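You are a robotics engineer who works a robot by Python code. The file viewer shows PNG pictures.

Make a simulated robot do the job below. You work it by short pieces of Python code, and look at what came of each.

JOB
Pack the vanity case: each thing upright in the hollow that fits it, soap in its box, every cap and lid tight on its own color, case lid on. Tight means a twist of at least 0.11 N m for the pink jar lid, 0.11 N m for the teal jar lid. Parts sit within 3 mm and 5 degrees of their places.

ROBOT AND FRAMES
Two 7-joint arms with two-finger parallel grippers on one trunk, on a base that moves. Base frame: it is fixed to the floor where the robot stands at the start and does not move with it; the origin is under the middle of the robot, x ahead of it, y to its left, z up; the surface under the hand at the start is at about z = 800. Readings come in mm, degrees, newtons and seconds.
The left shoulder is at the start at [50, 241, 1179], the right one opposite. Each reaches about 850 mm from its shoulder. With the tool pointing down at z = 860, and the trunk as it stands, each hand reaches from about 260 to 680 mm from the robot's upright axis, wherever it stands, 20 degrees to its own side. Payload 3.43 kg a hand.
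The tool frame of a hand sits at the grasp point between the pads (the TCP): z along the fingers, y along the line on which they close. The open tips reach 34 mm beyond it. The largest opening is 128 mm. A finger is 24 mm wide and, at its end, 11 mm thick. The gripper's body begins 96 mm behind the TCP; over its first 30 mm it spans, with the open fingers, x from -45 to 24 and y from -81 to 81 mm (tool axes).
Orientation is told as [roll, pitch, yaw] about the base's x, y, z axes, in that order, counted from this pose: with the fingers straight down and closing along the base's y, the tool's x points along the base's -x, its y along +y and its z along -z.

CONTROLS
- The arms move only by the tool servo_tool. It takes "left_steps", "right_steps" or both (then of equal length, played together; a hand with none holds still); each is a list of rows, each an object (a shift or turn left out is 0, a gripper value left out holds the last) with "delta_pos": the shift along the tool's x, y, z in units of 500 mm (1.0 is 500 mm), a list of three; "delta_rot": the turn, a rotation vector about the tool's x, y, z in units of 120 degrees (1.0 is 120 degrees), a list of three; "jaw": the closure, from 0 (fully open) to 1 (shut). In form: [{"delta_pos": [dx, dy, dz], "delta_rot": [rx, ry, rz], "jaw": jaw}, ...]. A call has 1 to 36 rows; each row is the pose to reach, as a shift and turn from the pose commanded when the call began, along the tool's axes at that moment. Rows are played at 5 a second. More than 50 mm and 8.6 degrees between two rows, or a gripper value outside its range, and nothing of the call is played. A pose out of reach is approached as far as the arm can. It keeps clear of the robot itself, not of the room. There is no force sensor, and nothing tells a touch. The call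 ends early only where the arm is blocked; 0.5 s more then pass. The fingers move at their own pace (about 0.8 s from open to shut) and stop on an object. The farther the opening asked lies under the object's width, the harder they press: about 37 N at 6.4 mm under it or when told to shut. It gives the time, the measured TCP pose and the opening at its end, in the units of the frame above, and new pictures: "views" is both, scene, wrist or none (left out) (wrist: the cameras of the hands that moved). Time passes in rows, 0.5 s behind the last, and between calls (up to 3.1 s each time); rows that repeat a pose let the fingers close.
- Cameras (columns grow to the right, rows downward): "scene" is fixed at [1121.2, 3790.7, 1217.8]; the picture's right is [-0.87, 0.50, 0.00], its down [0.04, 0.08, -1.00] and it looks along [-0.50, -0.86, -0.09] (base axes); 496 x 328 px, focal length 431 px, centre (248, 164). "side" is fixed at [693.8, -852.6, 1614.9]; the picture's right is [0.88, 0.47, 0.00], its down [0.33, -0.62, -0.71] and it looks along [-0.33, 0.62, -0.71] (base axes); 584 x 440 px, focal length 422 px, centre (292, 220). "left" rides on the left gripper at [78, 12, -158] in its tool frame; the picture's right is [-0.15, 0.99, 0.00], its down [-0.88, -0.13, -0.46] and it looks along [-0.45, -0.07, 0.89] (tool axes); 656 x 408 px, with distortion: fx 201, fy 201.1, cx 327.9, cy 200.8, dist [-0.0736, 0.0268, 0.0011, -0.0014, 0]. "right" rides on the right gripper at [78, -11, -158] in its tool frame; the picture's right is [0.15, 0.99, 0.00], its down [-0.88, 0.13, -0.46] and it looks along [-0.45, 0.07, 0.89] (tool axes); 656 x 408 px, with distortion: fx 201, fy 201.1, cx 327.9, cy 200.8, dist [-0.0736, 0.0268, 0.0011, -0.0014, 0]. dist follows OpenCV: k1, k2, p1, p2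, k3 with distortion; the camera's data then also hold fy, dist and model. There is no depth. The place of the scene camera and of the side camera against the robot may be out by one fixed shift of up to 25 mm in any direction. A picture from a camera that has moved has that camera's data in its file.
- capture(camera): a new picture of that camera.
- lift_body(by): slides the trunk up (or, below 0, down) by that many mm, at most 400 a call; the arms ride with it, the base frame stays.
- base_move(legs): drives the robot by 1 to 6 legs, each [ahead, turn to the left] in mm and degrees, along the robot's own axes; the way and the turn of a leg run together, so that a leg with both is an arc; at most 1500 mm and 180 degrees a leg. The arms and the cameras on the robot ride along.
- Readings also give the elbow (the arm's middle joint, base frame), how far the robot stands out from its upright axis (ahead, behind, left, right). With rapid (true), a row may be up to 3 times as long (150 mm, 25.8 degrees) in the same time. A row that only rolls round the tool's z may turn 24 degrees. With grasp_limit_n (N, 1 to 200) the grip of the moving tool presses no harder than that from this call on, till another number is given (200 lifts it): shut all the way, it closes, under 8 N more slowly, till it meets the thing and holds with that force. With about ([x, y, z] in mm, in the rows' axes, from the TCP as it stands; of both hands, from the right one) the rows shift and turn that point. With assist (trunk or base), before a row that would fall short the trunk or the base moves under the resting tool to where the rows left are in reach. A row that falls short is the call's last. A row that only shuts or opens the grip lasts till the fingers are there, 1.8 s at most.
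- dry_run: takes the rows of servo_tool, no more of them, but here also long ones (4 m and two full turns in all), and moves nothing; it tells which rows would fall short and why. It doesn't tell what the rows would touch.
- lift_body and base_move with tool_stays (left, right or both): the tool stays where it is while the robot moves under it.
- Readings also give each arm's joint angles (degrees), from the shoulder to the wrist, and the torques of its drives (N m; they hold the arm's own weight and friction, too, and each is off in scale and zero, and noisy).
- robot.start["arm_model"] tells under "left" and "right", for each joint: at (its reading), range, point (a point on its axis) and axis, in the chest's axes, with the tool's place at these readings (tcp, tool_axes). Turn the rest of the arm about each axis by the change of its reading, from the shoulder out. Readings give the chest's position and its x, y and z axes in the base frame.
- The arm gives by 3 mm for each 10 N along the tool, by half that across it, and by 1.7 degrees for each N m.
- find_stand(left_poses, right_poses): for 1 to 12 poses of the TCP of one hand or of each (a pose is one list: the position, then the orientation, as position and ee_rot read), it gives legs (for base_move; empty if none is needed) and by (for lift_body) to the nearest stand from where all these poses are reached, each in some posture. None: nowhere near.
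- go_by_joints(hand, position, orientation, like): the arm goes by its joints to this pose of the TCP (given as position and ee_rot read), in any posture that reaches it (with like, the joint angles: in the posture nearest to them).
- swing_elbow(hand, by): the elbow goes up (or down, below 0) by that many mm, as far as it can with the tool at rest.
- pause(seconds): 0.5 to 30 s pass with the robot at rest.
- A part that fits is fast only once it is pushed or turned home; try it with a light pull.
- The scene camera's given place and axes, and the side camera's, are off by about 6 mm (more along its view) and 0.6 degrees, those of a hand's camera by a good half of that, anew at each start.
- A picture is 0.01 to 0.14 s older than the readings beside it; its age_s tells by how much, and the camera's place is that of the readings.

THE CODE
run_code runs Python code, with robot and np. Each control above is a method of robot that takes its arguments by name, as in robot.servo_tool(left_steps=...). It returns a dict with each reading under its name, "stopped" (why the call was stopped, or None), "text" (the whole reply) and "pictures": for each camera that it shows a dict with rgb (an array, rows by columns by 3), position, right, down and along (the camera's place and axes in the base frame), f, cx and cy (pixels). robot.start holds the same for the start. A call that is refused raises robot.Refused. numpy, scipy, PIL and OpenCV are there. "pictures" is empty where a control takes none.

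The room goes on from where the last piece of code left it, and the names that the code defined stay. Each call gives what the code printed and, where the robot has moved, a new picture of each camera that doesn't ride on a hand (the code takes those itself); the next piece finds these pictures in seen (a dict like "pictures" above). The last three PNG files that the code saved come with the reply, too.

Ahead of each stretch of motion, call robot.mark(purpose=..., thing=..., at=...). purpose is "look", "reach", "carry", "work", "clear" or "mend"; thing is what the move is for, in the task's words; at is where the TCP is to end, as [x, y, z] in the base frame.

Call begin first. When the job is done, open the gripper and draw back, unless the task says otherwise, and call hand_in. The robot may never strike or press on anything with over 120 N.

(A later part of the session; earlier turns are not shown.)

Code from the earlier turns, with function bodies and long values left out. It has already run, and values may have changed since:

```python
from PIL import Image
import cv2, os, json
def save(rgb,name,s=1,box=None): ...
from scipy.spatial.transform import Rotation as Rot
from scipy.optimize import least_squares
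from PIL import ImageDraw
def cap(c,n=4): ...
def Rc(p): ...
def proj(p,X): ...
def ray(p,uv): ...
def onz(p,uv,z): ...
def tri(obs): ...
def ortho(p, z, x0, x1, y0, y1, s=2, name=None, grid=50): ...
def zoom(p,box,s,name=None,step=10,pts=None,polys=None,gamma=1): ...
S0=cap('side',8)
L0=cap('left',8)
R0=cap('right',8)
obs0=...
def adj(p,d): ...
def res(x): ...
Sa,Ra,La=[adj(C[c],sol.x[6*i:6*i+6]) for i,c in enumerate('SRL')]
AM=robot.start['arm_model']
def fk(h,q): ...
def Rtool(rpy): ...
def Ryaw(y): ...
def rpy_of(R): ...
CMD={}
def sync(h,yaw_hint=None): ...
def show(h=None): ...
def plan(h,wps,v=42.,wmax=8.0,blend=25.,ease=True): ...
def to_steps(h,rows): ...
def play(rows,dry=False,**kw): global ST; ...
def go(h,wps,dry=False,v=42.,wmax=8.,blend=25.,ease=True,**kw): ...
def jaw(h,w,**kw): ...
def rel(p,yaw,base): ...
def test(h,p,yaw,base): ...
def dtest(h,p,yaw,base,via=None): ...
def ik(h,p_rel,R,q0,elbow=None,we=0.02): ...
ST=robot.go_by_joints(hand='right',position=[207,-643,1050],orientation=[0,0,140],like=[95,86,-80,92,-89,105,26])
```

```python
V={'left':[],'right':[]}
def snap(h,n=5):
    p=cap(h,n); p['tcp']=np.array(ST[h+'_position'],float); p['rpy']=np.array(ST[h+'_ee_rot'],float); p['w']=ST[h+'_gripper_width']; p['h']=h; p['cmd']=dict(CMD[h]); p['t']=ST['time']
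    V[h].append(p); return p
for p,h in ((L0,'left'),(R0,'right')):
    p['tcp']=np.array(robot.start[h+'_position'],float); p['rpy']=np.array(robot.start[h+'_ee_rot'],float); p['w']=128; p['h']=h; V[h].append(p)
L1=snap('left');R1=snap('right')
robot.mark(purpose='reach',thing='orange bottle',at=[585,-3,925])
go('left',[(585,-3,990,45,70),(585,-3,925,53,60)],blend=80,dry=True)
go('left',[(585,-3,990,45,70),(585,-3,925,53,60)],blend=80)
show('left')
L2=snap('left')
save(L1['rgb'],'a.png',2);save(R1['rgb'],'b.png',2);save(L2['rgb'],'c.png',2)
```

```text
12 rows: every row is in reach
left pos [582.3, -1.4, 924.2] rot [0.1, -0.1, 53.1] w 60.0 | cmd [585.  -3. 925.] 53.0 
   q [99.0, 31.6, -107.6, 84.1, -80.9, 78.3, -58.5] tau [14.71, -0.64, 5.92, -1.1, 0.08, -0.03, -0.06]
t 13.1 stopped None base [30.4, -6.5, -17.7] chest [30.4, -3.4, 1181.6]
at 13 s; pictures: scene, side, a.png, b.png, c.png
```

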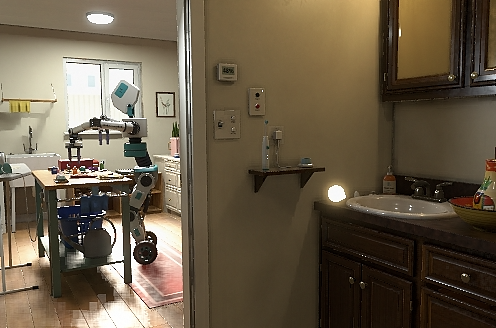

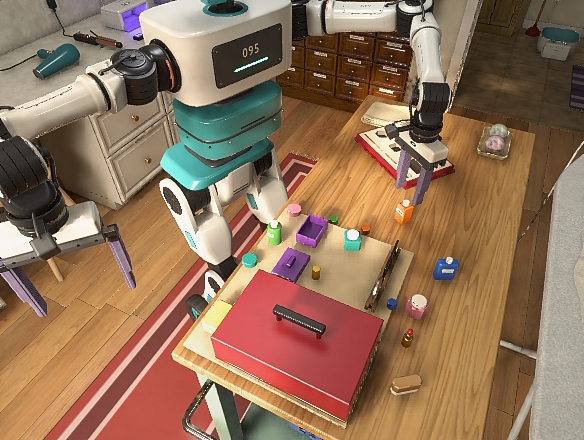

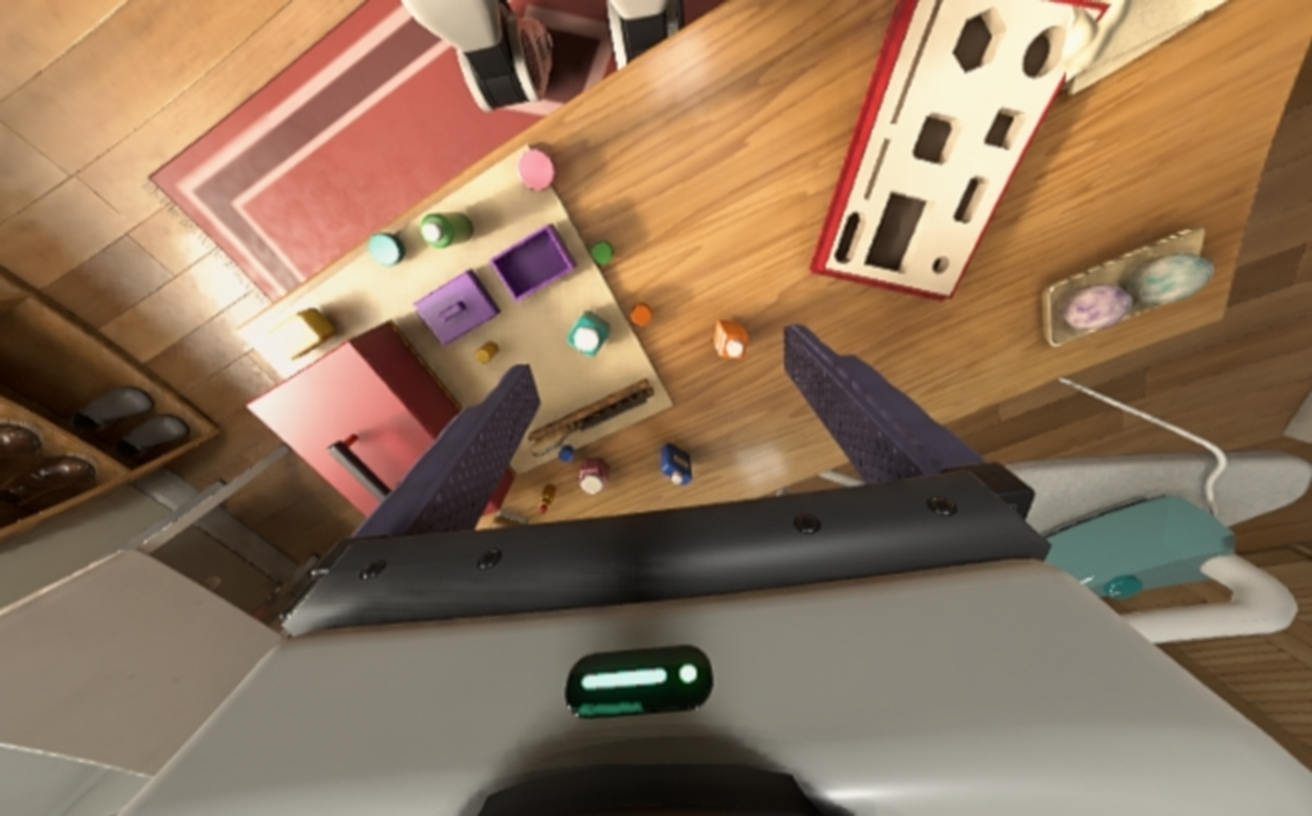

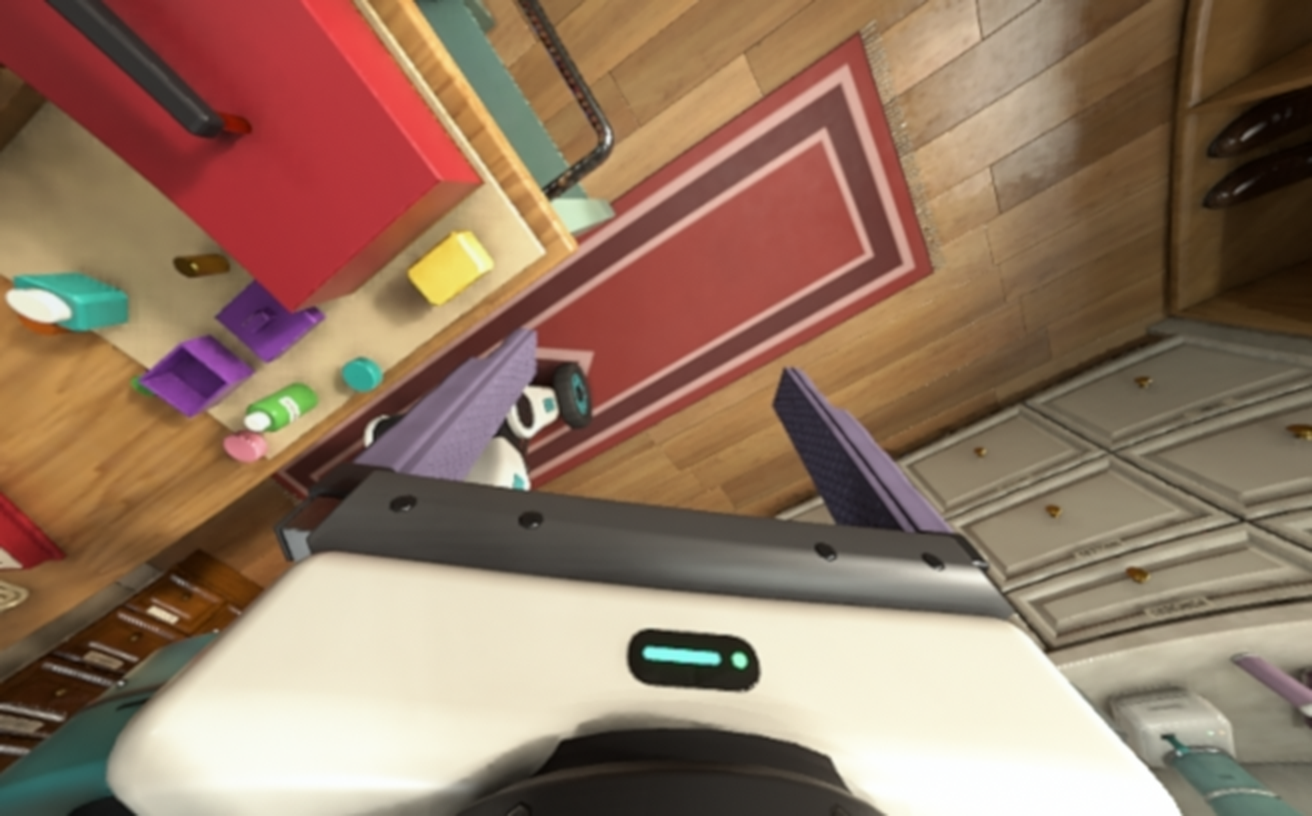

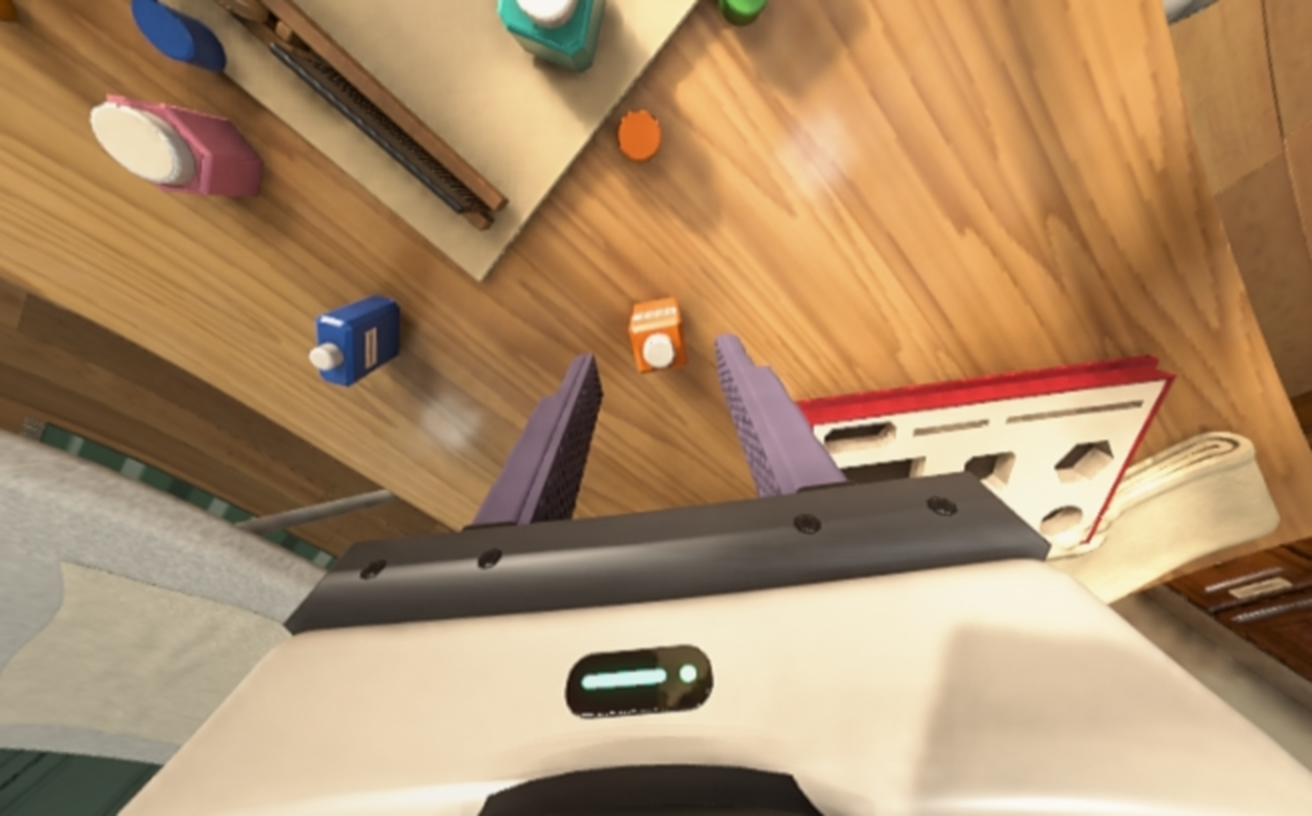

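```python
for p in V['left']+V['right']:
    R=Rtool(p['rpy']); print(p['h'],(R.T@(np.array(p['position'])-p['tcp'])).round(2),(Rc(p)@R).round(4).tolist())
zoom(L2,(280,130,380,210),12,'a.png')
zoom(L2,(35,0,265,200),6,'b.png')
zoom(L2,(395,170,600,285),7,'c.png')
```

```text
left [  77.5   11.  -159.3] [[-0.1456, 0.9893, 0.0002], [-0.8801, -0.1294, -0.4567], [-0.4519, -0.0667, 0.8896]]
left [  77.59   10.87 -161.04] [[-0.1459, 0.9893, 0.0015], [-0.8815, -0.1294, -0.4542], [-0.4491, -0.0676, 0.8909]]
left [  76.41    9.48 -160.12] [[-0.1468, 0.9892, 0.0011], [-0.8805, -0.1301, -0.4559], [-0.4508, -0.0679, 0.8901]]
right [  79.02   -9.49 -158.42] [[0.1439, 0.9897, 0.0006], [-0.8808, 0.1283, -0.4558], [-0.4511, 0.0651, 0.89]]
right [  76.16  -11.07 -158.06] [[0.1443, 0.9896, -0.0009], [-0.8819, 0.1281, -0.4539], [-0.449, 0.0662, 0.8911]]
at 13 s; pictures: a.png, b.png, c.png
```

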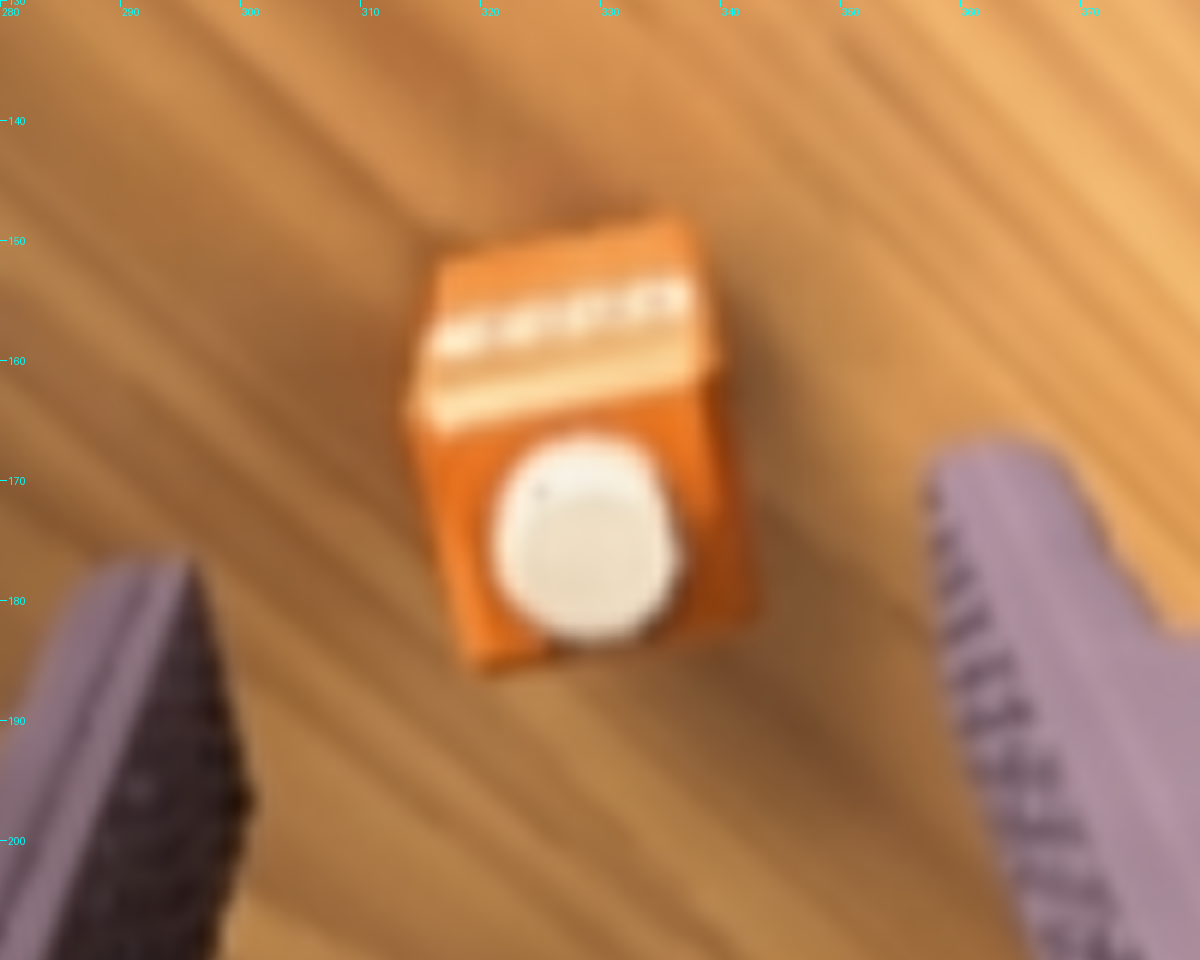

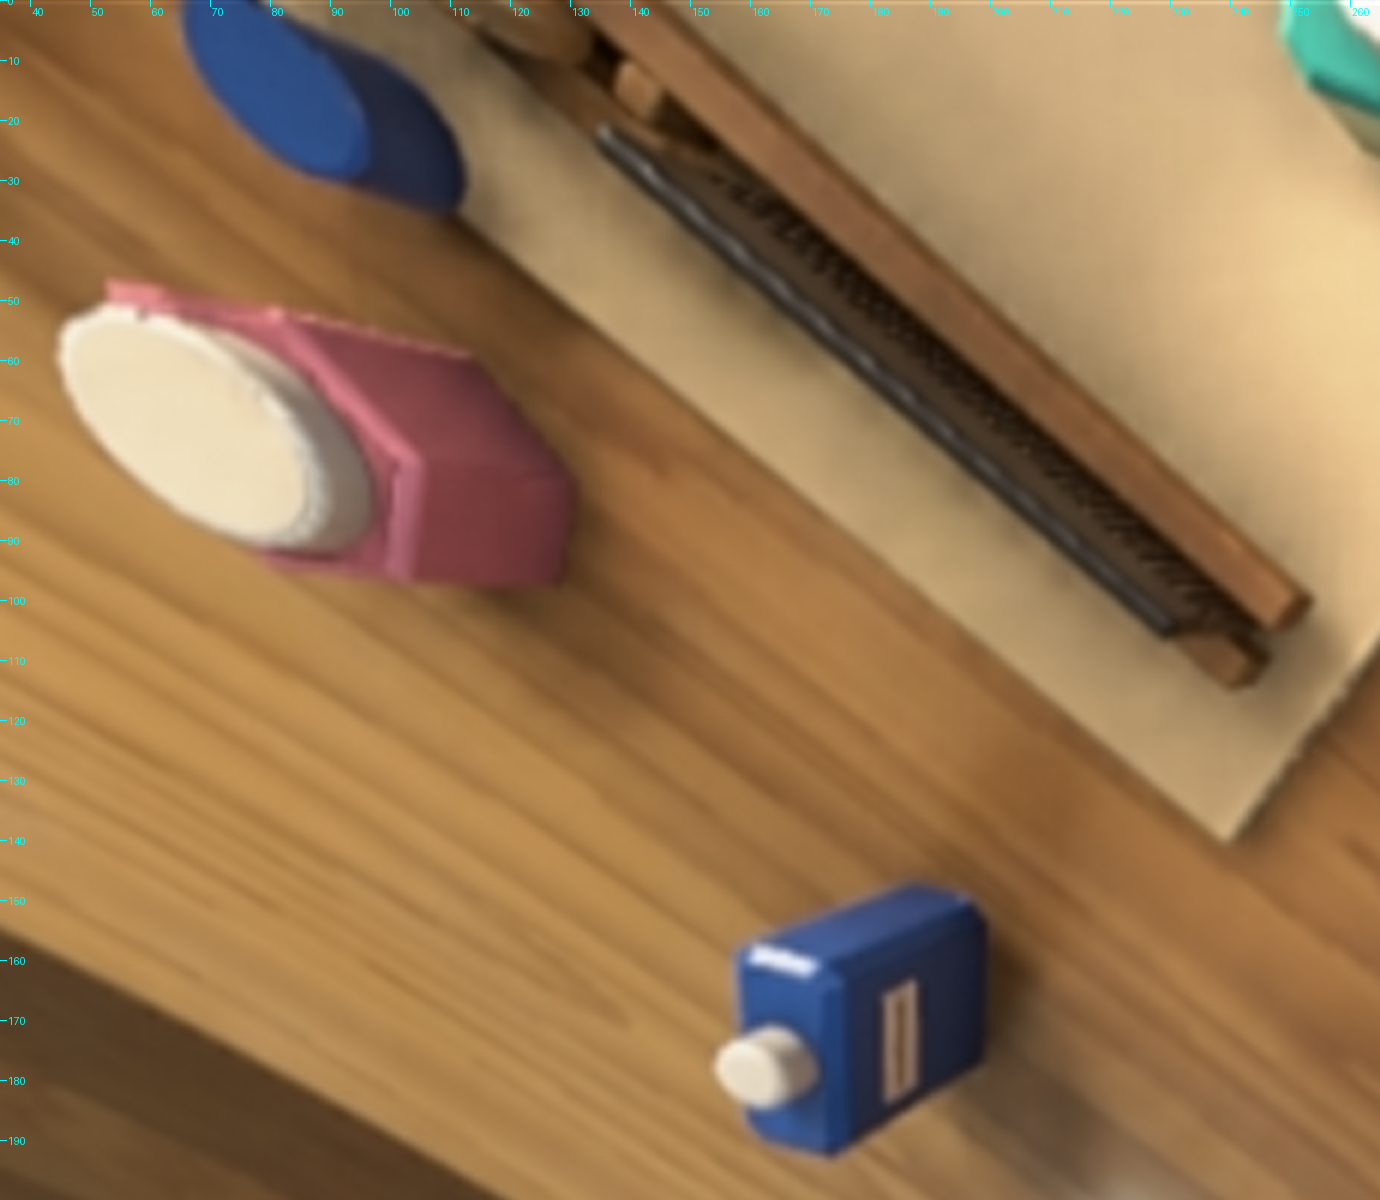

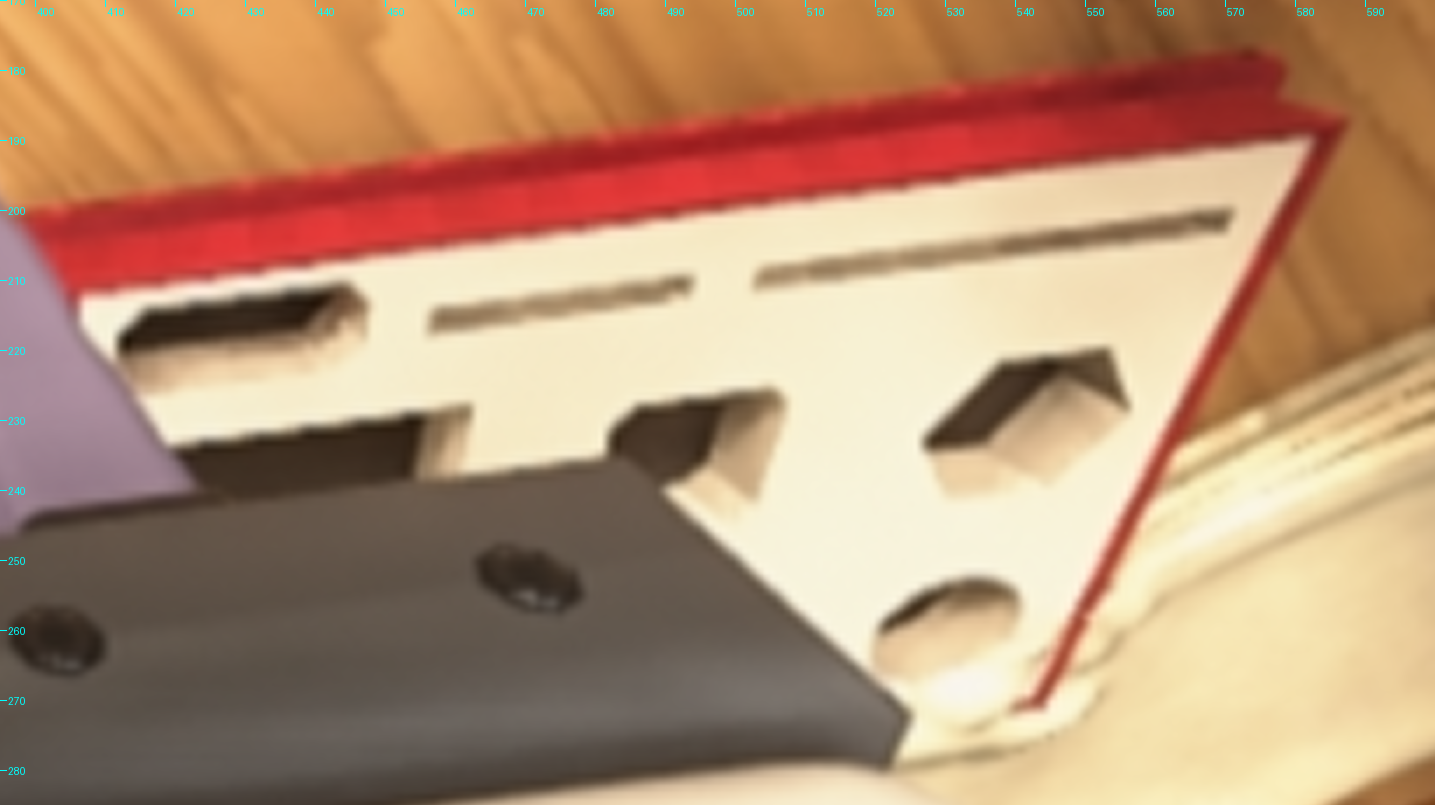

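```python
import time
def nomHE(h):
    s=1 if h=='left' else -1
    az=np.arctan2(11.5,78)*s; al=np.array([-0.4556*np.cos(az),-0.4556*np.sin(az),np.sqrt(1-.4556**2)])
    rt=np.array([-np.sin(az),np.cos(az),0]); return np.array([rt,np.cross(al,rt),al]),np.array([78,11.5*s,-158.4])
HE={'left':np.zeros(6),'right':np.zeros(6)}
def fuse(p):
    if 'Rt0' in p: return
    Rn,cn=nomHE(p['h']); u,s,vt=np.linalg.svd(Rc(p)); Rr=u@vt
    R1=Rtool(p['rpy']); R2=Rr.T@Rn
    R=Rot.from_matrix([R1,R2]).mean().as_matrix()
    p['Rt0']=R; p['pt0']=0.5*(p['tcp']+np.array(p['position'])-R@cn); p['dp']=np.zeros(6)
def toolpose(p,dp=None):
    fuse(p); dp=p['dp'] if dp is None else dp
    return Rot.from_rotvec(np.radians(dp[3:])).as_matrix()@p['Rt0'], p['pt0']+dp[:3]
def camRT(p,he=None,dp=None):
    Rt,pt=toolpose(p,dp); he=HE[p['h']] if he is None else he
    Rn,cn=nomHE(p['h']); Rn=Rot.from_rotvec(np.radians(he[3:])).as_matrix()@Rn
    return Rn@Rt.T, pt+Rt@(cn+he[:3])
def cam(p,he=None,dp=None):
    if 'h' not in p: return p
    R,o=camRT(p,he,dp); q={k:p[k] for k in ('rgb','f','fy','cx','cy','dist')}
    q['right'],q['down'],q['along']=R; q['position']=o; return q
def nrays(p,uv):
    uv=np.asarray(uv,float).reshape(-1,2)
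    xd=(uv[:,0]-p['cx'])/p['f']; yd=(uv[:,1]-p['cy'])/p.get('fy',p['f']); x,y=xd.copy(),yd.copy()
    if 'dist' in p:
        k1,k2,p1,p2,k3=p['dist']
        for i in range(40):
            r2=x*x+y*y; f=1+k1*r2+k2*r2*r2
            x,y=(xd-2*p1*x*y-p2*(r2+2*x*x))/f,(yd-p1*(r2+2*y*y)-2*p2*x*y)/f
    return np.stack([x,y,np.ones_like(x)],1)
BODY={'left':np.array([(140,312),(156,280),(172,267),(232,263),(420,238),(500,228),(520,243),(527,275),(656,400),(656,408),(60,408)]),
      'right':np.array([(135,262),(152,240),(178,229),(250,238),(420,259),(486,264),(510,305),(600,408),(50,408),(50,370)])}
def gripmask(p):
    if 'gm' in p: return p['gm']
    m=np.zeros((408,656),np.uint8); cv2.fillPoly(m,[BODY[p['h']].astype(np.int32)],1)
    c=cam(p); Rt,pt=toolpose(p); w=p['w']/2
    for s in (-1,1):
        for z0,z1,t,hw in ((34,0,11,12),(2,-96,22,14)):
            P=np.array([[x,s*y,z] for x in (-hw,hw) for y in (w,w+t) for z in (z0,z1)])
            cv2.fillConvexPoly(m,cv2.convexHull(proj(c,P@Rt.T+pt).round().astype(np.int32)),1)
    p['gm']=cv2.dilate(m,np.ones((7,7),np.uint8))>0; return p['gm']
Z0=800.
GX0,GX1,GY0,GY1=285,900,-590,600
def woodortho(p):
    c=cam(p); xx=np.arange(GX0,GX1,1.);yy=np.arange(GY0,GY1,1.)
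    X=np.stack([np.repeat(xx[:,None],len(yy),1),np.repeat(yy[None],len(xx),0),np.full((len(xx),len(yy)),Z0)],-1)
    uv=proj(c,X).astype(np.float32); rgb=np.asarray(p['rgb'],np.float32)
    hsv=cv2.cvtColor(np.clip(rgb,0,255)/255,cv2.COLOR_RGB2HSV)
    ok=(hsv[...,0]>18)&(hsv[...,0]<42)&(hsv[...,1]>0.35)&(hsv[...,1]<0.78)&(hsv[...,2]>0.3)&~gripmask(p)
    ok[:4]=ok[-4:]=False; ok[:,:4]=ok[:,-4:]=False
    ok=cv2.erode(ok.astype(np.uint8),np.ones((5,5),np.uint8)).astype(np.float32)
    g=cv2.remap(np.log(rgb.mean(2)+5),uv[...,0],uv[...,1],cv2.INTER_CUBIC)
    m=cv2.remap(ok,uv[...,0],uv[...,1],cv2.INTER_LINEAR)>0.99
    cc=(X-c['position'])@Rc(c).T; m&=(np.hypot(cc[...,0],cc[...,1])<1.6*cc[...,2])
    res=np.linalg.norm(X-c['position'],axis=-1); m&=res<680
    m&=~((X[...,0]<660)&(X[...,1]<-92))
    mf=m.astype(np.float32); G=lambda a,s:cv2.GaussianBlur(a*mf,(0,0),s)/(cv2.GaussianBlur(mf,(0,0),s)+1e-6)
    return (G(g,2.5)-G(g,8))*mf,m
def match(pi,pj,oi,oj,r=22,step=30):
    a,ma=oi;b,mb=oj; m=cv2.erode((ma&mb).astype(np.uint8),np.ones((9,9),np.uint8))>0; out=[]
    gx,gy=np.gradient(a)
    for i in range(r+8,a.shape[0]-r-8,step):
        for j in range(r+8,a.shape[1]-r-8,step):
            mm=m[i-r:i+r+1,j-r:j+r+1]
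            if mm.mean()<0.85: continue
            A=a[i-r:i+r+1,j-r:j+r+1][mm]; J=np.stack([gx[i-r:i+r+1,j-r:j+r+1][mm],gy[i-r:i+r+1,j-r:j+r+1][mm]],1); H=J.T@J; d=np.zeros(2)
            for it in range(8):
                B=cv2.getRectSubPix(b,(2*r+1,2*r+1),(float(j+d[1]),float(i+d[0])))[mm]
                B=B*np.linalg.norm(A)/(np.linalg.norm(B)+1e-9); d-=np.linalg.solve(H+0.02*np.trace(H)*np.eye(2),J.T@(B-A))
                if np.abs(d).max()>6: break
            ncc=A@B/(np.linalg.norm(A)*np.linalg.norm(B)+1e-9)
            if ncc<0.8 or np.abs(d).max()>6: continue
            ev,U=np.linalg.eigh(H/np.mean((B-A)**2)/60); ev=1/(1/ev+0.25**2); ev[0]*=0.3
            X=np.array([GX0+i,GY0+j,Z0]); out.append((proj(cam(pi),X),proj(cam(pj),X+[d[0],d[1],0]),np.sqrt(ev)[:,None]*U.T))
    if len(out)<3: return None
    return dict(i=pi,j=pj,ri=nrays(pi,[o[0] for o in out]),rj=nrays(pj,[o[1] for o in out]),W=np.array([o[2] for o in out]))
def allmatch(views,pairs=None):
    O=[woodortho(p) for p in views]; M=[]
    for i in range(len(views)):
        for j in range(i):
            if pairs is not None and not pairs(i,j): continue
            m=match(views[i],views[j],O[i],O[j])
            if m: M.append(m)
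    return M
PTS={}   # name -> list of (view, uv)
for n,o in obs0.items():
    PTS[n]=[({'R':R0,'L':L0}[c],uv) for c,uv in o.items() if c!='S']
PTS['orange_neck'].append((L2,(329.4,176.8)));PTS['blue_neck'].append((L2,(159.3,178.6)));PTS['mat++'].append((L2,(239.7,140.3)));PTS['trayA'].append((L2,(582.6,189.4)));PTS['trayB'].append((L2,(406,212.3)))
def BA(views,M,PTS,extra=None,verbose=True):
    global Z0
    names=[n for n in PTS if len(PTS[n])>=2]; idx={id(p):k for k,p in enumerate(views)}
    X0=np.array([tri([(cam(p),uv) for p,uv in PTS[n]])[0] for n in names]).reshape(-1,3)
    nv=len(views)
    def res(x):
        he={'left':x[0:6],'right':x[6:12]}; z0=x[12]; dp=x[13:13+6*nv].reshape(-1,6); X=x[13+6*nv:].reshape(-1,3)
        RT=[camRT(p,he[p['h']],dp[k]) for k,p in enumerate(views)]; r=[]
        for m in M:
            pp=[]
            for key,rr in (('i','ri'),('j','rj')):
                R,o=RT[idx[id(m[key])]]; d=m[rr]@R; pp.append(o[:2]+d[:,:2]*((z0-o[2])/d[:,2])[:,None])
            r.append(np.einsum('nij,nj->ni',m['W'],pp[0]-pp[1]).ravel())
        for n,Xn in zip(names,X):
            for p,uv in PTS[n]:
                R,o=RT[idx[id(p)]]; c=R@(Xn-o); key=('nr',n)
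                if key not in p: p[key]=nrays(p,uv)[0]
                r.append((c[:2]/c[2]-p[key][:2])*201/0.45)
        r=np.concatenate(r); r=np.sign(r)*np.sqrt(2*(np.sqrt(1+r*r)-1))
        pri=[x[0:3]/3,x[3:6]/.3,x[6:9]/3,x[9:12]/.3,[(z0-800)/3],(dp[:,:3]/0.55).ravel(),(dp[:,3:]/0.06).ravel()]
        return np.concatenate([r]+pri)
    x0=np.r_[HE['left'],HE['right'],Z0,np.concatenate([(fuse(p),p['dp'])[1] for p in views]),X0.ravel()]
    s=least_squares(res,x0,method='lm',max_nfev=len(x0)*12); x=s.x
    HE['left'],HE['right'],Z0=x[0:6],x[6:12],x[12]
    for k,p in enumerate(views): p['dp']=x[13+6*k:19+6*k]
    sd=np.sqrt(np.diag(np.linalg.inv(s.jac.T@s.jac)))
    if verbose:
        print('HE L',x[:6].round(2),sd[:6].round(2));print('HE R',x[6:12].round(2),sd[6:12].round(2));print('Z0',round(Z0,2),sd[12].round(2),'rms',np.std(s.fun).round(2))
        print(x[13:13+6*nv].reshape(-1,6).round(2))
    return dict(zip(names,x[13+6*nv:].reshape(-1,3)))
views=V['left']+V['right']; t=time.time()
XP=BA(views,[],PTS)
for it in range(2):
    M=allmatch(views); print([(len(m['W'])) for m in M]); XP=BA(views,M,PTS)
for n in XP: print(n,XP[n].round(1))
print(time.time()-t)
```

```text
HE L [-2.75  0.42  2.14  0.21 -0.02 -0.15] [2.39 1.94 2.5  0.2  0.22 0.22]
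HE R [-0.06 -0.62 -2.13  0.13  0.1   0.12] [2.38 2.88 2.5  0.27 0.28 0.24]
Z0 800.0 3.0 rms 0.29
[[ 0.04 -0.08  0.03 -0.   -0.   -0.  ]
 [ 0.    0.    0.    0.    0.    0.  ]
 [-0.04  0.1  -0.1   0.01  0.   -0.  ]
 [ 0.   -0.02  0.07 -0.   -0.    0.  ]
 [ 0.    0.    0.    0.    0.    0.  ]]
[69, 49, 47, 25, 11, 15]
HE L [ 0.36 -0.66  2.59  0.37 -0.1  -0.25] [0.99 0.83 1.84 0.09 0.09 0.15]
HE R [-0.04 -1.18 -2.81 -0.1   0.    0.08] [1.64 1.59 1.98 0.18 0.15 0.15]
Z0 799.77 1.91 rms 0.54
[[ 0.23 -0.48  0.07 -0.02 -0.02 -0.01]
 [-0.16  0.42  0.02  0.03  0.01  0.  ]
 [-0.06  0.11 -0.18  0.01 -0.01 -0.  ]
 [ 0.   -0.04  0.09 -0.    0.01  0.  ]
 [ 0.    0.    0.    0.    0.    0.  ]]
[70, 49, 49, 25, 11, 16]
HE L [ 0.58 -0.6   2.59  0.38 -0.09 -0.25] [0.99 0.83 1.84 0.09 0.09 0.15]
HE R [-0.1  -1.26 -2.88 -0.13 -0.    0.08] [1.63 1.59 1.98 0.18 0.15 0.15]
Z0 799.7 1.91 rms 0.54
[[ 0.21 -0.5   0.03 -0.02 -0.02 -0.01]
 [-0.15  0.44  0.06  0.03  0.01  0.  ]
 [-0.06  0.11 -0.17  0.01 -0.02 -0.  ]
 [ 0.   -0.04  0.1  -0.    0.01  0.  ]
 [ 0.    0.    0.    0.    0.    0.  ]]
teal_lid [ 302.6 -318.4  818.7]
pink_lid [ 317.  -112.6  819.6]
green_cap [424.3 -93.3 814.1]
orange_cap [511.  -86.5 814.5]
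lip_cap [ 461.3 -283.9  839. ]
teal_neck [ 499.7 -154.1  848.6]
green_neck [ 322.9 -228.7  872.9]
box-- [ 371.4 -207.3  836.6]
box+- [ 423.8 -206.1  837.8]
box++ [ 422.3 -127.   839.2]
box-+ [ 370.5 -127.8  835.1]
lid-+ [ 368.5 -244.6  819.8]
lid++ [ 426.2 -243.3  825.7]
lid-- [ 369.1 -328.7  822.2]
lid+- [ 428.9 -330.8  822.3]
mat++ [ 646.8 -106.1  805.9]
mat-+ [ 289.3 -108.8  804.6]
orange_neck [583.6   1.  865.9]
blue_neck [ 725.6 -141.6  864.3]
trayA [344.3 293.5 823.7]
trayB [554.1 135.7 822.7]
4.621931791305542
at 13 s; pictures: none, as the robot has not moved
```

```python
from scipy.spatial import ConvexHull
from scipy.ndimage import map_coordinates
def rrect(a,b,r,n=4):
    r=max(min(r,a/2-1e-3,b/2-1e-3),1e-3); P=[]
    for k,(sx,sy) in enumerate([(1,1),(-1,1),(-1,-1),(1,-1)]):
        for t in np.linspace(0,np.pi/2,n): P.append([sx*(a/2-r)+r*np.cos(t+k*np.pi/2),sy*(b/2-r)+r*np.sin(t+k*np.pi/2)])
    return np.array(P)
def circ(d,n=32): t=np.arange(n)*2*np.pi/n; return np.stack([np.cos(t),np.sin(t)],1)*d/2
def hexa(f): return circ(f/np.cos(np.pi/6),6)
def lift(P,z): return np.c_[P,np.full(len(P),z)]
def place(P,q):
    R=Rot.from_euler('xyz',[q.get('rx',0),q.get('ry',0),0],degrees=True).as_matrix()@Rot.from_euler('z',q.get('a',0),degrees=True).as_matrix()
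    return P@R.T+[q['x'],q['y'],q.get('z',Z0)]
# a model gives a list of (kind, vertices): 'hull' silhouette (hidden by earlier hulls), 'loop' closed line, 'line' open line
def m_cyl(q): return [('hull',place(np.vstack([lift(circ(q['d']),0),lift(circ(q['d']),q['h']-q.get('bv',.7)),lift(circ(q['d']-2*q.get('bv',.7)),q['h'])]),q))]
def sect(q,s=0):
    if q['sh']=='r': return rrect(q['l']-2*s,q['w']-2*s,max(q['r']-s,.3),q.get('n',2))
    if q['sh']=='c': return circ(q['w']-2*s)
    return hexa(q['w']-2*s)
def m_bottle(q):
    b=q.get('bv',2); bb=q.get('bb',0.5)
    body=np.vstack([lift(sect(q,bb),0),lift(sect(q),bb),lift(sect(q),q['h']-b),lift(sect(q,b),q['h'])])
    if 'nd' not in q: return [('hull',place(body,q))]
    neck=np.vstack([lift(circ(q['nd']),q['h']),lift(circ(q['nd']),q['H']-.7),lift(circ(q['nd']-1.4),q['H'])])
    return [('hull',place(neck,q)),('hull',place(body,q))]
def samples(c,parts,p=None,ds=1.5,occ=None):
    out=[];hulls=[]
    for k,(kind,Vx) in enumerate(parts):
        uv=proj(c,Vx)
        if uv.min()<-5000: continue
        if kind=='hull':
            cc=(Vx-c['position'])@Rc(c).T; I=list(ConvexHull(cc[:,:2]/cc[:,2:]).vertices); seg=list(zip(I,I[1:]+I[:1]))
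        else: I=list(range(len(Vx))); seg=list(zip(I,I[1:]+I[:1]))[:None if kind=='loop' else -1]
        acc=0
        for i,j in seg:
            Ln=np.linalg.norm(uv[j]-uv[i])
            if Ln>2000: continue
            while acc<Ln:
                t=acc/Ln; acc+=ds
                if Ln>5 and min(t,1-t)*Ln<1.0: continue
                X=Vx[i]*(1-t)+Vx[j]*t; u,u2=proj(c,np.array([X,X+(Vx[j]-Vx[i])*1e-3])); d=u2-u; d/=np.linalg.norm(d)
                if not(4<u[0]<c['rgb'].shape[1]-5 and 4<u[1]<c['rgb'].shape[0]-5): continue
                if any(cv2.pointPolygonTest(H,(float(u[0]),float(u[1])),True)>-1.5 for H in hulls): continue
                if p is not None and 'h' in p and gripmask(p)[int(round(u[1])),int(round(u[0]))]: continue
                if occ is not None and occ[int(round(u[1])),int(round(u[0]))]: continue
                out.append((k,i,j,t,u,np.array([d[1],-d[0]])))
            acc-=Ln
        if kind=='hull': hulls.append(cv2.convexHull(uv.astype(np.float32)))
    return out
def edges(c,S,R=2.5,thr=6):
    if not S: return []
    U=np.array([s[4] for s in S]);N=np.array([s[5] for s in S]); T=np.stack([-N[:,1],N[:,0]],1); ts=np.arange(-R-.75,R+.76,.25)
    prof=0
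    for o in (-.7,0,.7):
        Q=(U[:,None]+N[:,None]*ts[None,:,None]+T[:,None]*o).astype(np.float32)
        prof=prof+cv2.remap(np.asarray(c['rgb'],np.float32),Q[...,0],Q[...,1],cv2.INTER_CUBIC)/3
    g=np.linalg.norm(prof[:,4:]-prof[:,:-4],axis=2); tg=ts[2:-2]; out=[]
    for s,gg in zip(S,g):
        pk=[i for i in range(1,len(gg)-1) if gg[i]>=gg[i-1] and gg[i]>gg[i+1] and gg[i]>thr]
        if not pk: continue
        i=max(pk,key=lambda i:gg[i]*np.exp(-.5*(tg[i]/(R*.7))**2))
        lo=i;hi=i
        while lo>0 and gg[lo-1]<gg[lo] and gg[lo-1]>.6*gg[i]: lo-=1
        while hi<len(gg)-1 and gg[hi+1]<gg[hi] and gg[hi+1]>.6*gg[i]: hi+=1
        ww=gg[lo:hi+1]-.6*gg[i]; t=ww@tg[lo:hi+1]/ww.sum()
        out.append((s,s[4]+s[5]*t,min(1,gg[i]/40)))
    return out
def fit(model,q,free,views,Rs=(3.5,2.5,1.5,1.5),occ=None,prior=None,verbose=True,wv=None,thr=6):
    q=dict(q); q0=dict(q)
    for R in Rs:
        parts=model(q); off=np.r_[0,np.cumsum([len(v) for k,v in parts])]; E=[]
        for iv,p in enumerate(views):
            c=cam(p); e=edges(c,samples(c,parts,p,occ=None if occ is None else occ(p)),R,thr)
            if e: E.append((c,np.array([off[s[0]]+s[1] for s,_,_ in e]),np.array([off[s[0]]+s[2] for s,_,_ in e]),np.array([s[3] for s,_,_ in e])[:,None],np.array([s[5] for s,_,_ in e]),np.array([m for _,m,_ in e]),np.array([w for _,_,w in e])*(1 if wv is None else wv[iv])))
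        def res(x):
            qq=dict(q); qq.update(zip(free,x)); Vx=np.vstack([v for k,v in model(qq)])
            r=[((proj(c,Vx[i]*(1-t)+Vx[j]*t)-m)*n).sum(1) for c,i,j,t,n,m,w in E]
            r=np.concatenate([np.sign(a)*np.sqrt(np.log1p((a/.4)**2))*np.sqrt(e[6]) for a,e in zip(r,E)])
            return np.r_[r,[(qq[k]-q0[k])/(prior or {}).get(k,20) for k in free]]
        s=least_squares(res,[q[k] for k in free],diff_step=None,x_scale=1.0); q.update(zip(free,s.x))
    if verbose: print({k:round(float(q[k]),2) for k in free},'n',[len(e[1]) for e in E],'rms',np.std(s.fun).round(2))
    return q
def overlay(p,parts,s=8,pad=12,name=None,size=None,gamma=1,extra=None):
    c=cam(p); uv=np.vstack([proj(c,v) for k,v in parts]); H,W=c['rgb'].shape[:2]
    box=(max(0,int(uv[:,0].min()-pad)),max(0,int(uv[:,1].min()-pad)),min(W,int(uv[:,0].max()+pad)),min(H,int(uv[:,1].max()+pad)))
    if size: s=size/max(box[2]-box[0],box[3]-box[1])
    im=zoom(c,box,s,gamma=gamma); d=ImageDraw.Draw(im)
    for pp,col in ((parts,(0,255,0)),(extra or [],(255,0,255))):
      for sm in samples(c,pp,None,ds=6/s):
        u=(sm[4]-box[:2])*s; d.ellipse([u[0]-.8,u[1]-.8,u[0]+.8,u[1]+.8],fill=col)
    if name: im.save(name)
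    return im
def tile(ims,name):
    W=sum(i.width for i in ims);H=max(i.height for i in ims); o=Image.new('RGB',(W,H)); x=0
    for i in ims: o.paste(i,(x,0)); x+=i.width
    o.save(name)
def calS():
    global Sa
    ns=[n for n in XP if n in obs0 and 'S' in obs0[n]]
    s=least_squares(lambda x:np.r_[np.concatenate([(proj(adj(S0,x),XP[n])-obs0[n]['S'])/.5 for n in ns]),x[:3]/15,x[3:]/.5],np.zeros(6),loss='soft_l1'); Sa=adj(S0,s.x); print('side',s.x.round(2),np.std(s.fun).round(2)); return s.x
SX=calS()
O={}
O['orange']=fit(m_bottle,dict(sh='r',x=584,y=0,a=53,l=28,w=28,r=2,h=56,H=66,nd=15),['x','y','a','l','w','h','H','nd'],[L2,L1,L0,Sa],wv=[1,.4,.4,.4])
tile([overlay(p,m_bottle(O['orange']),size=450) for p in (L2,L1,Sa)],'a.png')
TR=dict(x=497.5,y=281.,a=-36.9,z=823.)
def tray_ortho(p,z=None,s=4):
    c=cam(p); uu=np.arange(-150,150,1/s); vv=np.arange(100,-100,-1/s)
    X=np.stack([np.repeat(uu[None],len(vv),0),np.repeat(vv[:,None],len(uu),1),np.zeros((len(vv),len(uu)))],-1)
    q=dict(TR); q['z']=TR['z'] if z is None else z
    uv=proj(c,place(X.reshape(-1,3),q)).reshape(len(vv),len(uu),2).astype(np.float32)
    im=Image.fromarray(np.clip(cv2.remap(np.asarray(c['rgb'],np.float32),uv[...,0],uv[...,1],cv2.INTER_CUBIC),0,255).astype(np.uint8)); d=ImageDraw.Draw(im)
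    for u in range(-140,150,20):
        d.text(((u+150)*s-8,2),str(u),fill=(0,0,255))
        for v in range(-80,100,20): d.ellipse([(u+150)*s-1,(100-v)*s-1,(u+150)*s+1,(100-v)*s+1],fill=(0,160,255))
    for v in range(-80,100,20): d.text((2,(100-v)*s-5),str(v),fill=(0,0,255))
    return im
tray_ortho(L1).save('b.png'); tray_ortho(L2).save('c.png')
```

```text
side [ 0.27  4.93 16.36  0.17 -0.42 -0.19] 0.86
{'x': 584.18, 'y': 0.49, 'a': 55.4, 'l': 30.44, 'w': 29.65, 'h': 56.03, 'H': 65.33, 'nd': 17.25} n [102, 45, 41, 49] rms 0.5
at 13 s; pictures: a.png, b.png, c.png
```

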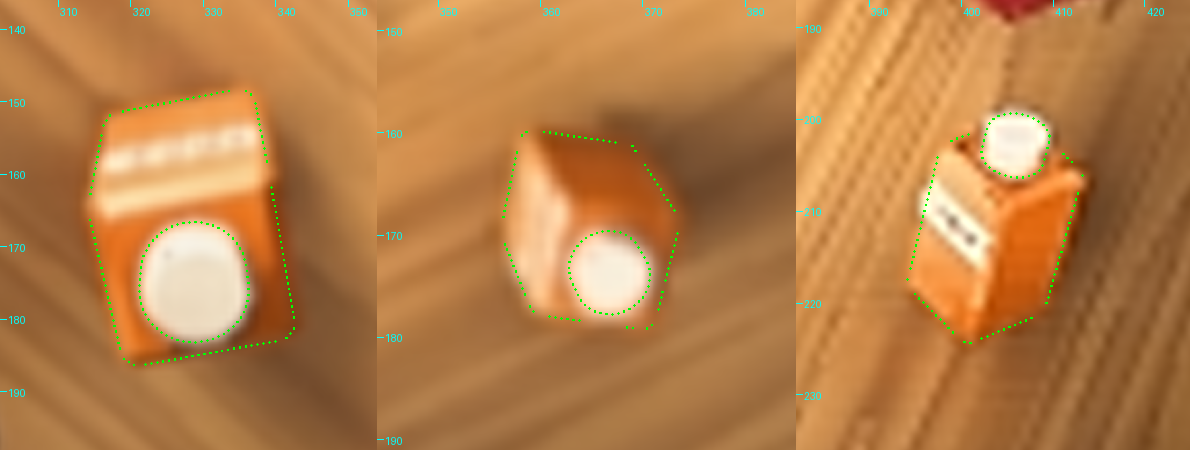

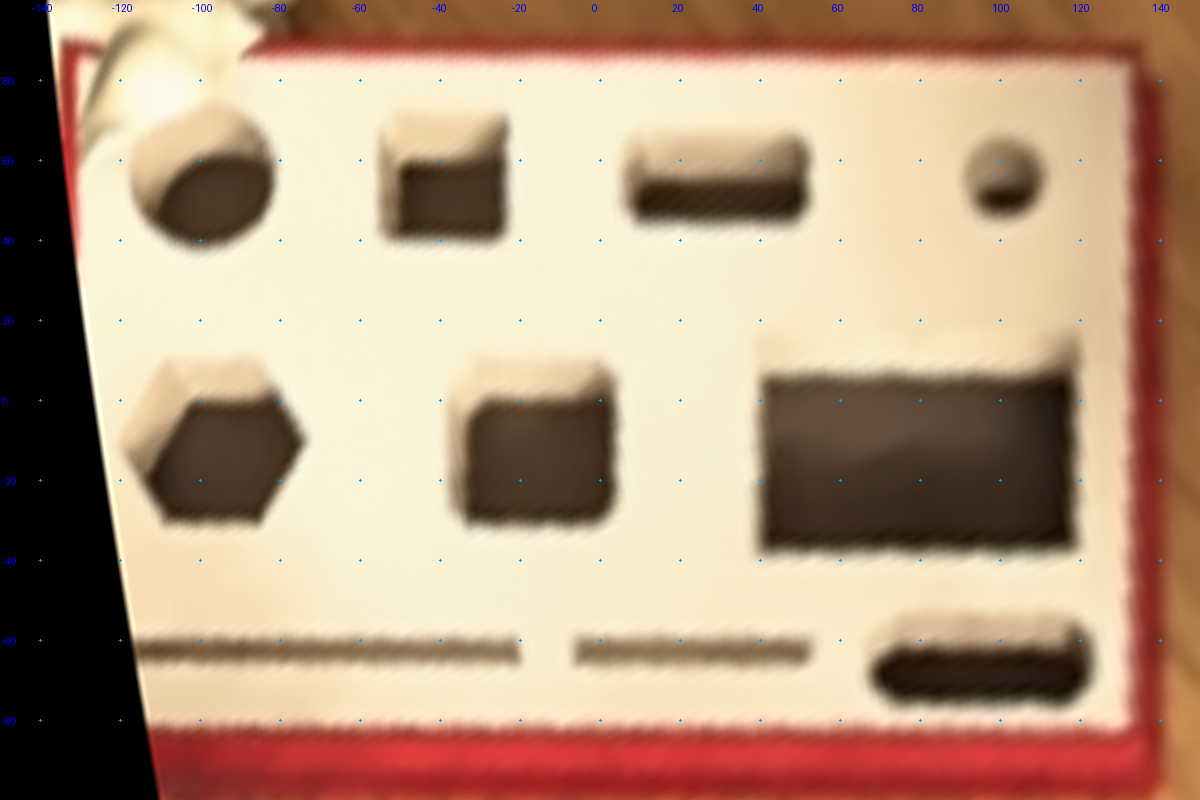

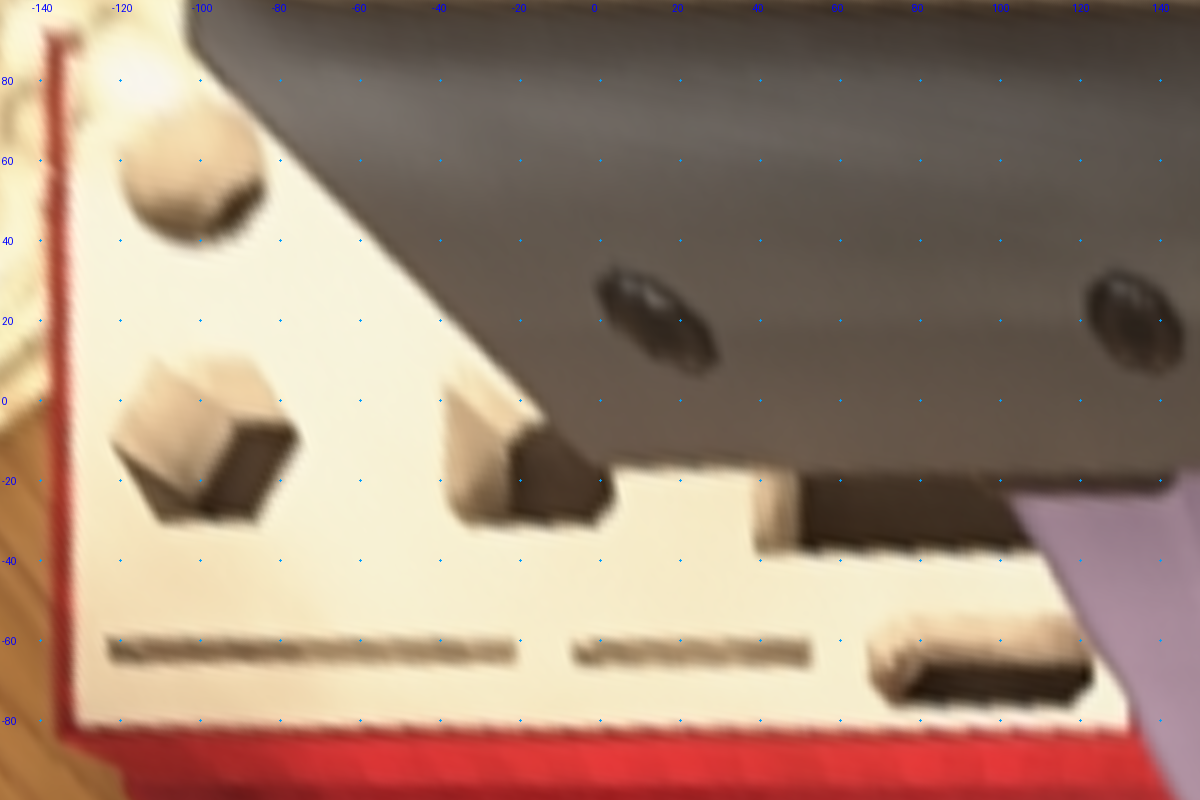

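```python
TR.update(L=263,W=167.5,cu=0.5,cv=2.)
HOL=dict(round=('c',-99.5,56,36,36,0),orange=('r',-39,56,32,32,1.5),blue=('r',29,55.5,46,23,4),lip=('c',101,56,20,20,0),hex=('h',-96.5,-10,41.5,41.5,0),teal=('r',-17,-10.5,42,42,5),
 box=('r',79.5,-10,81,55,.5),comb=('r',-71,-62.5,102,6,.5),mirror=('r',23,-63,60,6,.5),brush=('r',95,-64.5,56,23,6))
for k,(sh,u,v,l,w,r) in HOL.items(): TR.update({k+'_u':u,k+'_v':v,k+'_l':l,k+'_w':w,k+'_r':r})
def hol_poly(q,k):
    return sect(dict(sh=HOL[k][0],l=q[k+'_l'],w=q[k+'_w'],r=q[k+'_r'],n=2))+[q[k+'_u'],q[k+'_v']]
def m_tray(q,keys=None):
    out=[('loop',place(lift(rrect(q['L'],q['W'],.1,2)+[q['cu'],q['cv']],0),q))]
    for k in (keys or HOL): out.append(('loop',place(lift(hol_poly(q,k),0),q)))
    return out
def hol(k,z=0): return place(np.array([[TR[k+'_u'],TR[k+'_v'],z]]),TR)[0]
fr=['a','z','L','W','cu','cv']+[k+s for k in HOL for s in ('_u','_v','_w')]+[k+'_l' for k in HOL if HOL[k][0]=='r']
TR=fit(m_tray,TR,fr,[L0,L1,L2],Rs=(1.5,1.2),prior={k:2 for k in fr})
print(hol('orange'))
def est(h): return toolpose(V[h][-1])
OFF={'left':np.zeros(4),'right':np.zeros(4)}
def setoff(h):
    R,p=est(h); c=V[h][-1]['cmd']; y=rpy_of(R)[2]
    OFF[h]=np.r_[p-c['p'],(y-c['yaw']+180)%360-180]; print('est',p.round(2),rpy_of(R).round(2),'off',OFF[h].round(2))
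def T(h,x,y,z,yaw=None,w=None):
    o=OFF[h]; return (x-o[0],y-o[1],z-o[2],None if yaw is None else yaw-o[3],w)
def rows_then_jaw(h,wps,w,**kw):
    rows=plan(h,wps,**kw); last=rows[-1].copy(); last[4]=w; return np.vstack([rows,last])
setoff('left')
q=O['orange']
robot.mark(purpose='reach',thing='orange bottle',at=[q['x'],q['y'],864])
play({'left':rows_then_jaw('left',[T('left',q['x'],q['y'],900,q['a'],50),T('left',q['x'],q['y'],864,q['a'],46)],0,v=30)},grasp_limit_n=20)
show('left'); L3=snap('left')
zoom(cam(L3),(250,130,410,270),7,'a.png')
```

```text
{'a': -37.0, 'z': 824.45, 'L': 262.56, 'W': 167.4, 'cu': 0.93, 'cv': 1.11, 'round_u': -99.07, 'round_v': 54.83, 'round_w': 35.84, 'orange_u': -39.09, 'orange_v': 54.6, 'orange_w': 31.07, 'blue_u': 29.1, 'blue_v': 54.46, 'blue_w': 21.86, 'lip_u': 100.56, 'lip_v': 54.94, 'lip_w': 19.4, 'hex_u': -96.71, 'hex_v': -11.34, 'hex_w': 40.81, 'teal_u': -16.66, 'teal_v': -11.36, 'teal_w': 41.38, 'box_u': 79.37, 'box_v': -11.65, 'box_w': 54.25, 'comb_u': -70.43, 'comb_v': -63.76, 'comb_w': 5.83, 'mirror_u': 23.59, 'mirror_v': -63.92, 'mirror_w': 6.42, 'brush_u': 95.39, 'brush_v': -65.5, 'brush_w': 22.71, 'orange_l': 31.65, 'blue_l': 45.78, 'teal_l': 41.31, 'box_l': 78.88, 'comb_l': 101.18, 'mirror_l': 58.69, 'brush_l': 54.82} n [491, 713, 429] rms 0.42
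[499.14446265 348.12445008 824.45430586]
est [583.58  -1.3  924.89] [ 0.06 -0.12 53.07] off [-1.42  1.7  -0.11  0.07]
left pos [585.6, -0.8, 864.5] rot [0.2, -0.1, 55.5] w 29.8 | cmd [585.6  -1.2 864.1] 55.3 
   q [93.8, 29.9, -110.9, 81.2, -83.5, 72.0, -57.0] tau [14.5, 0.59, 5.88, -0.91, 0.09, -0.08, -0.16]
t 15.4 stopped None base [30.4, -6.5, -17.7] chest [30.5, -3.4, 1181.2]
at 15 s; pictures: scene, side, a.png
```

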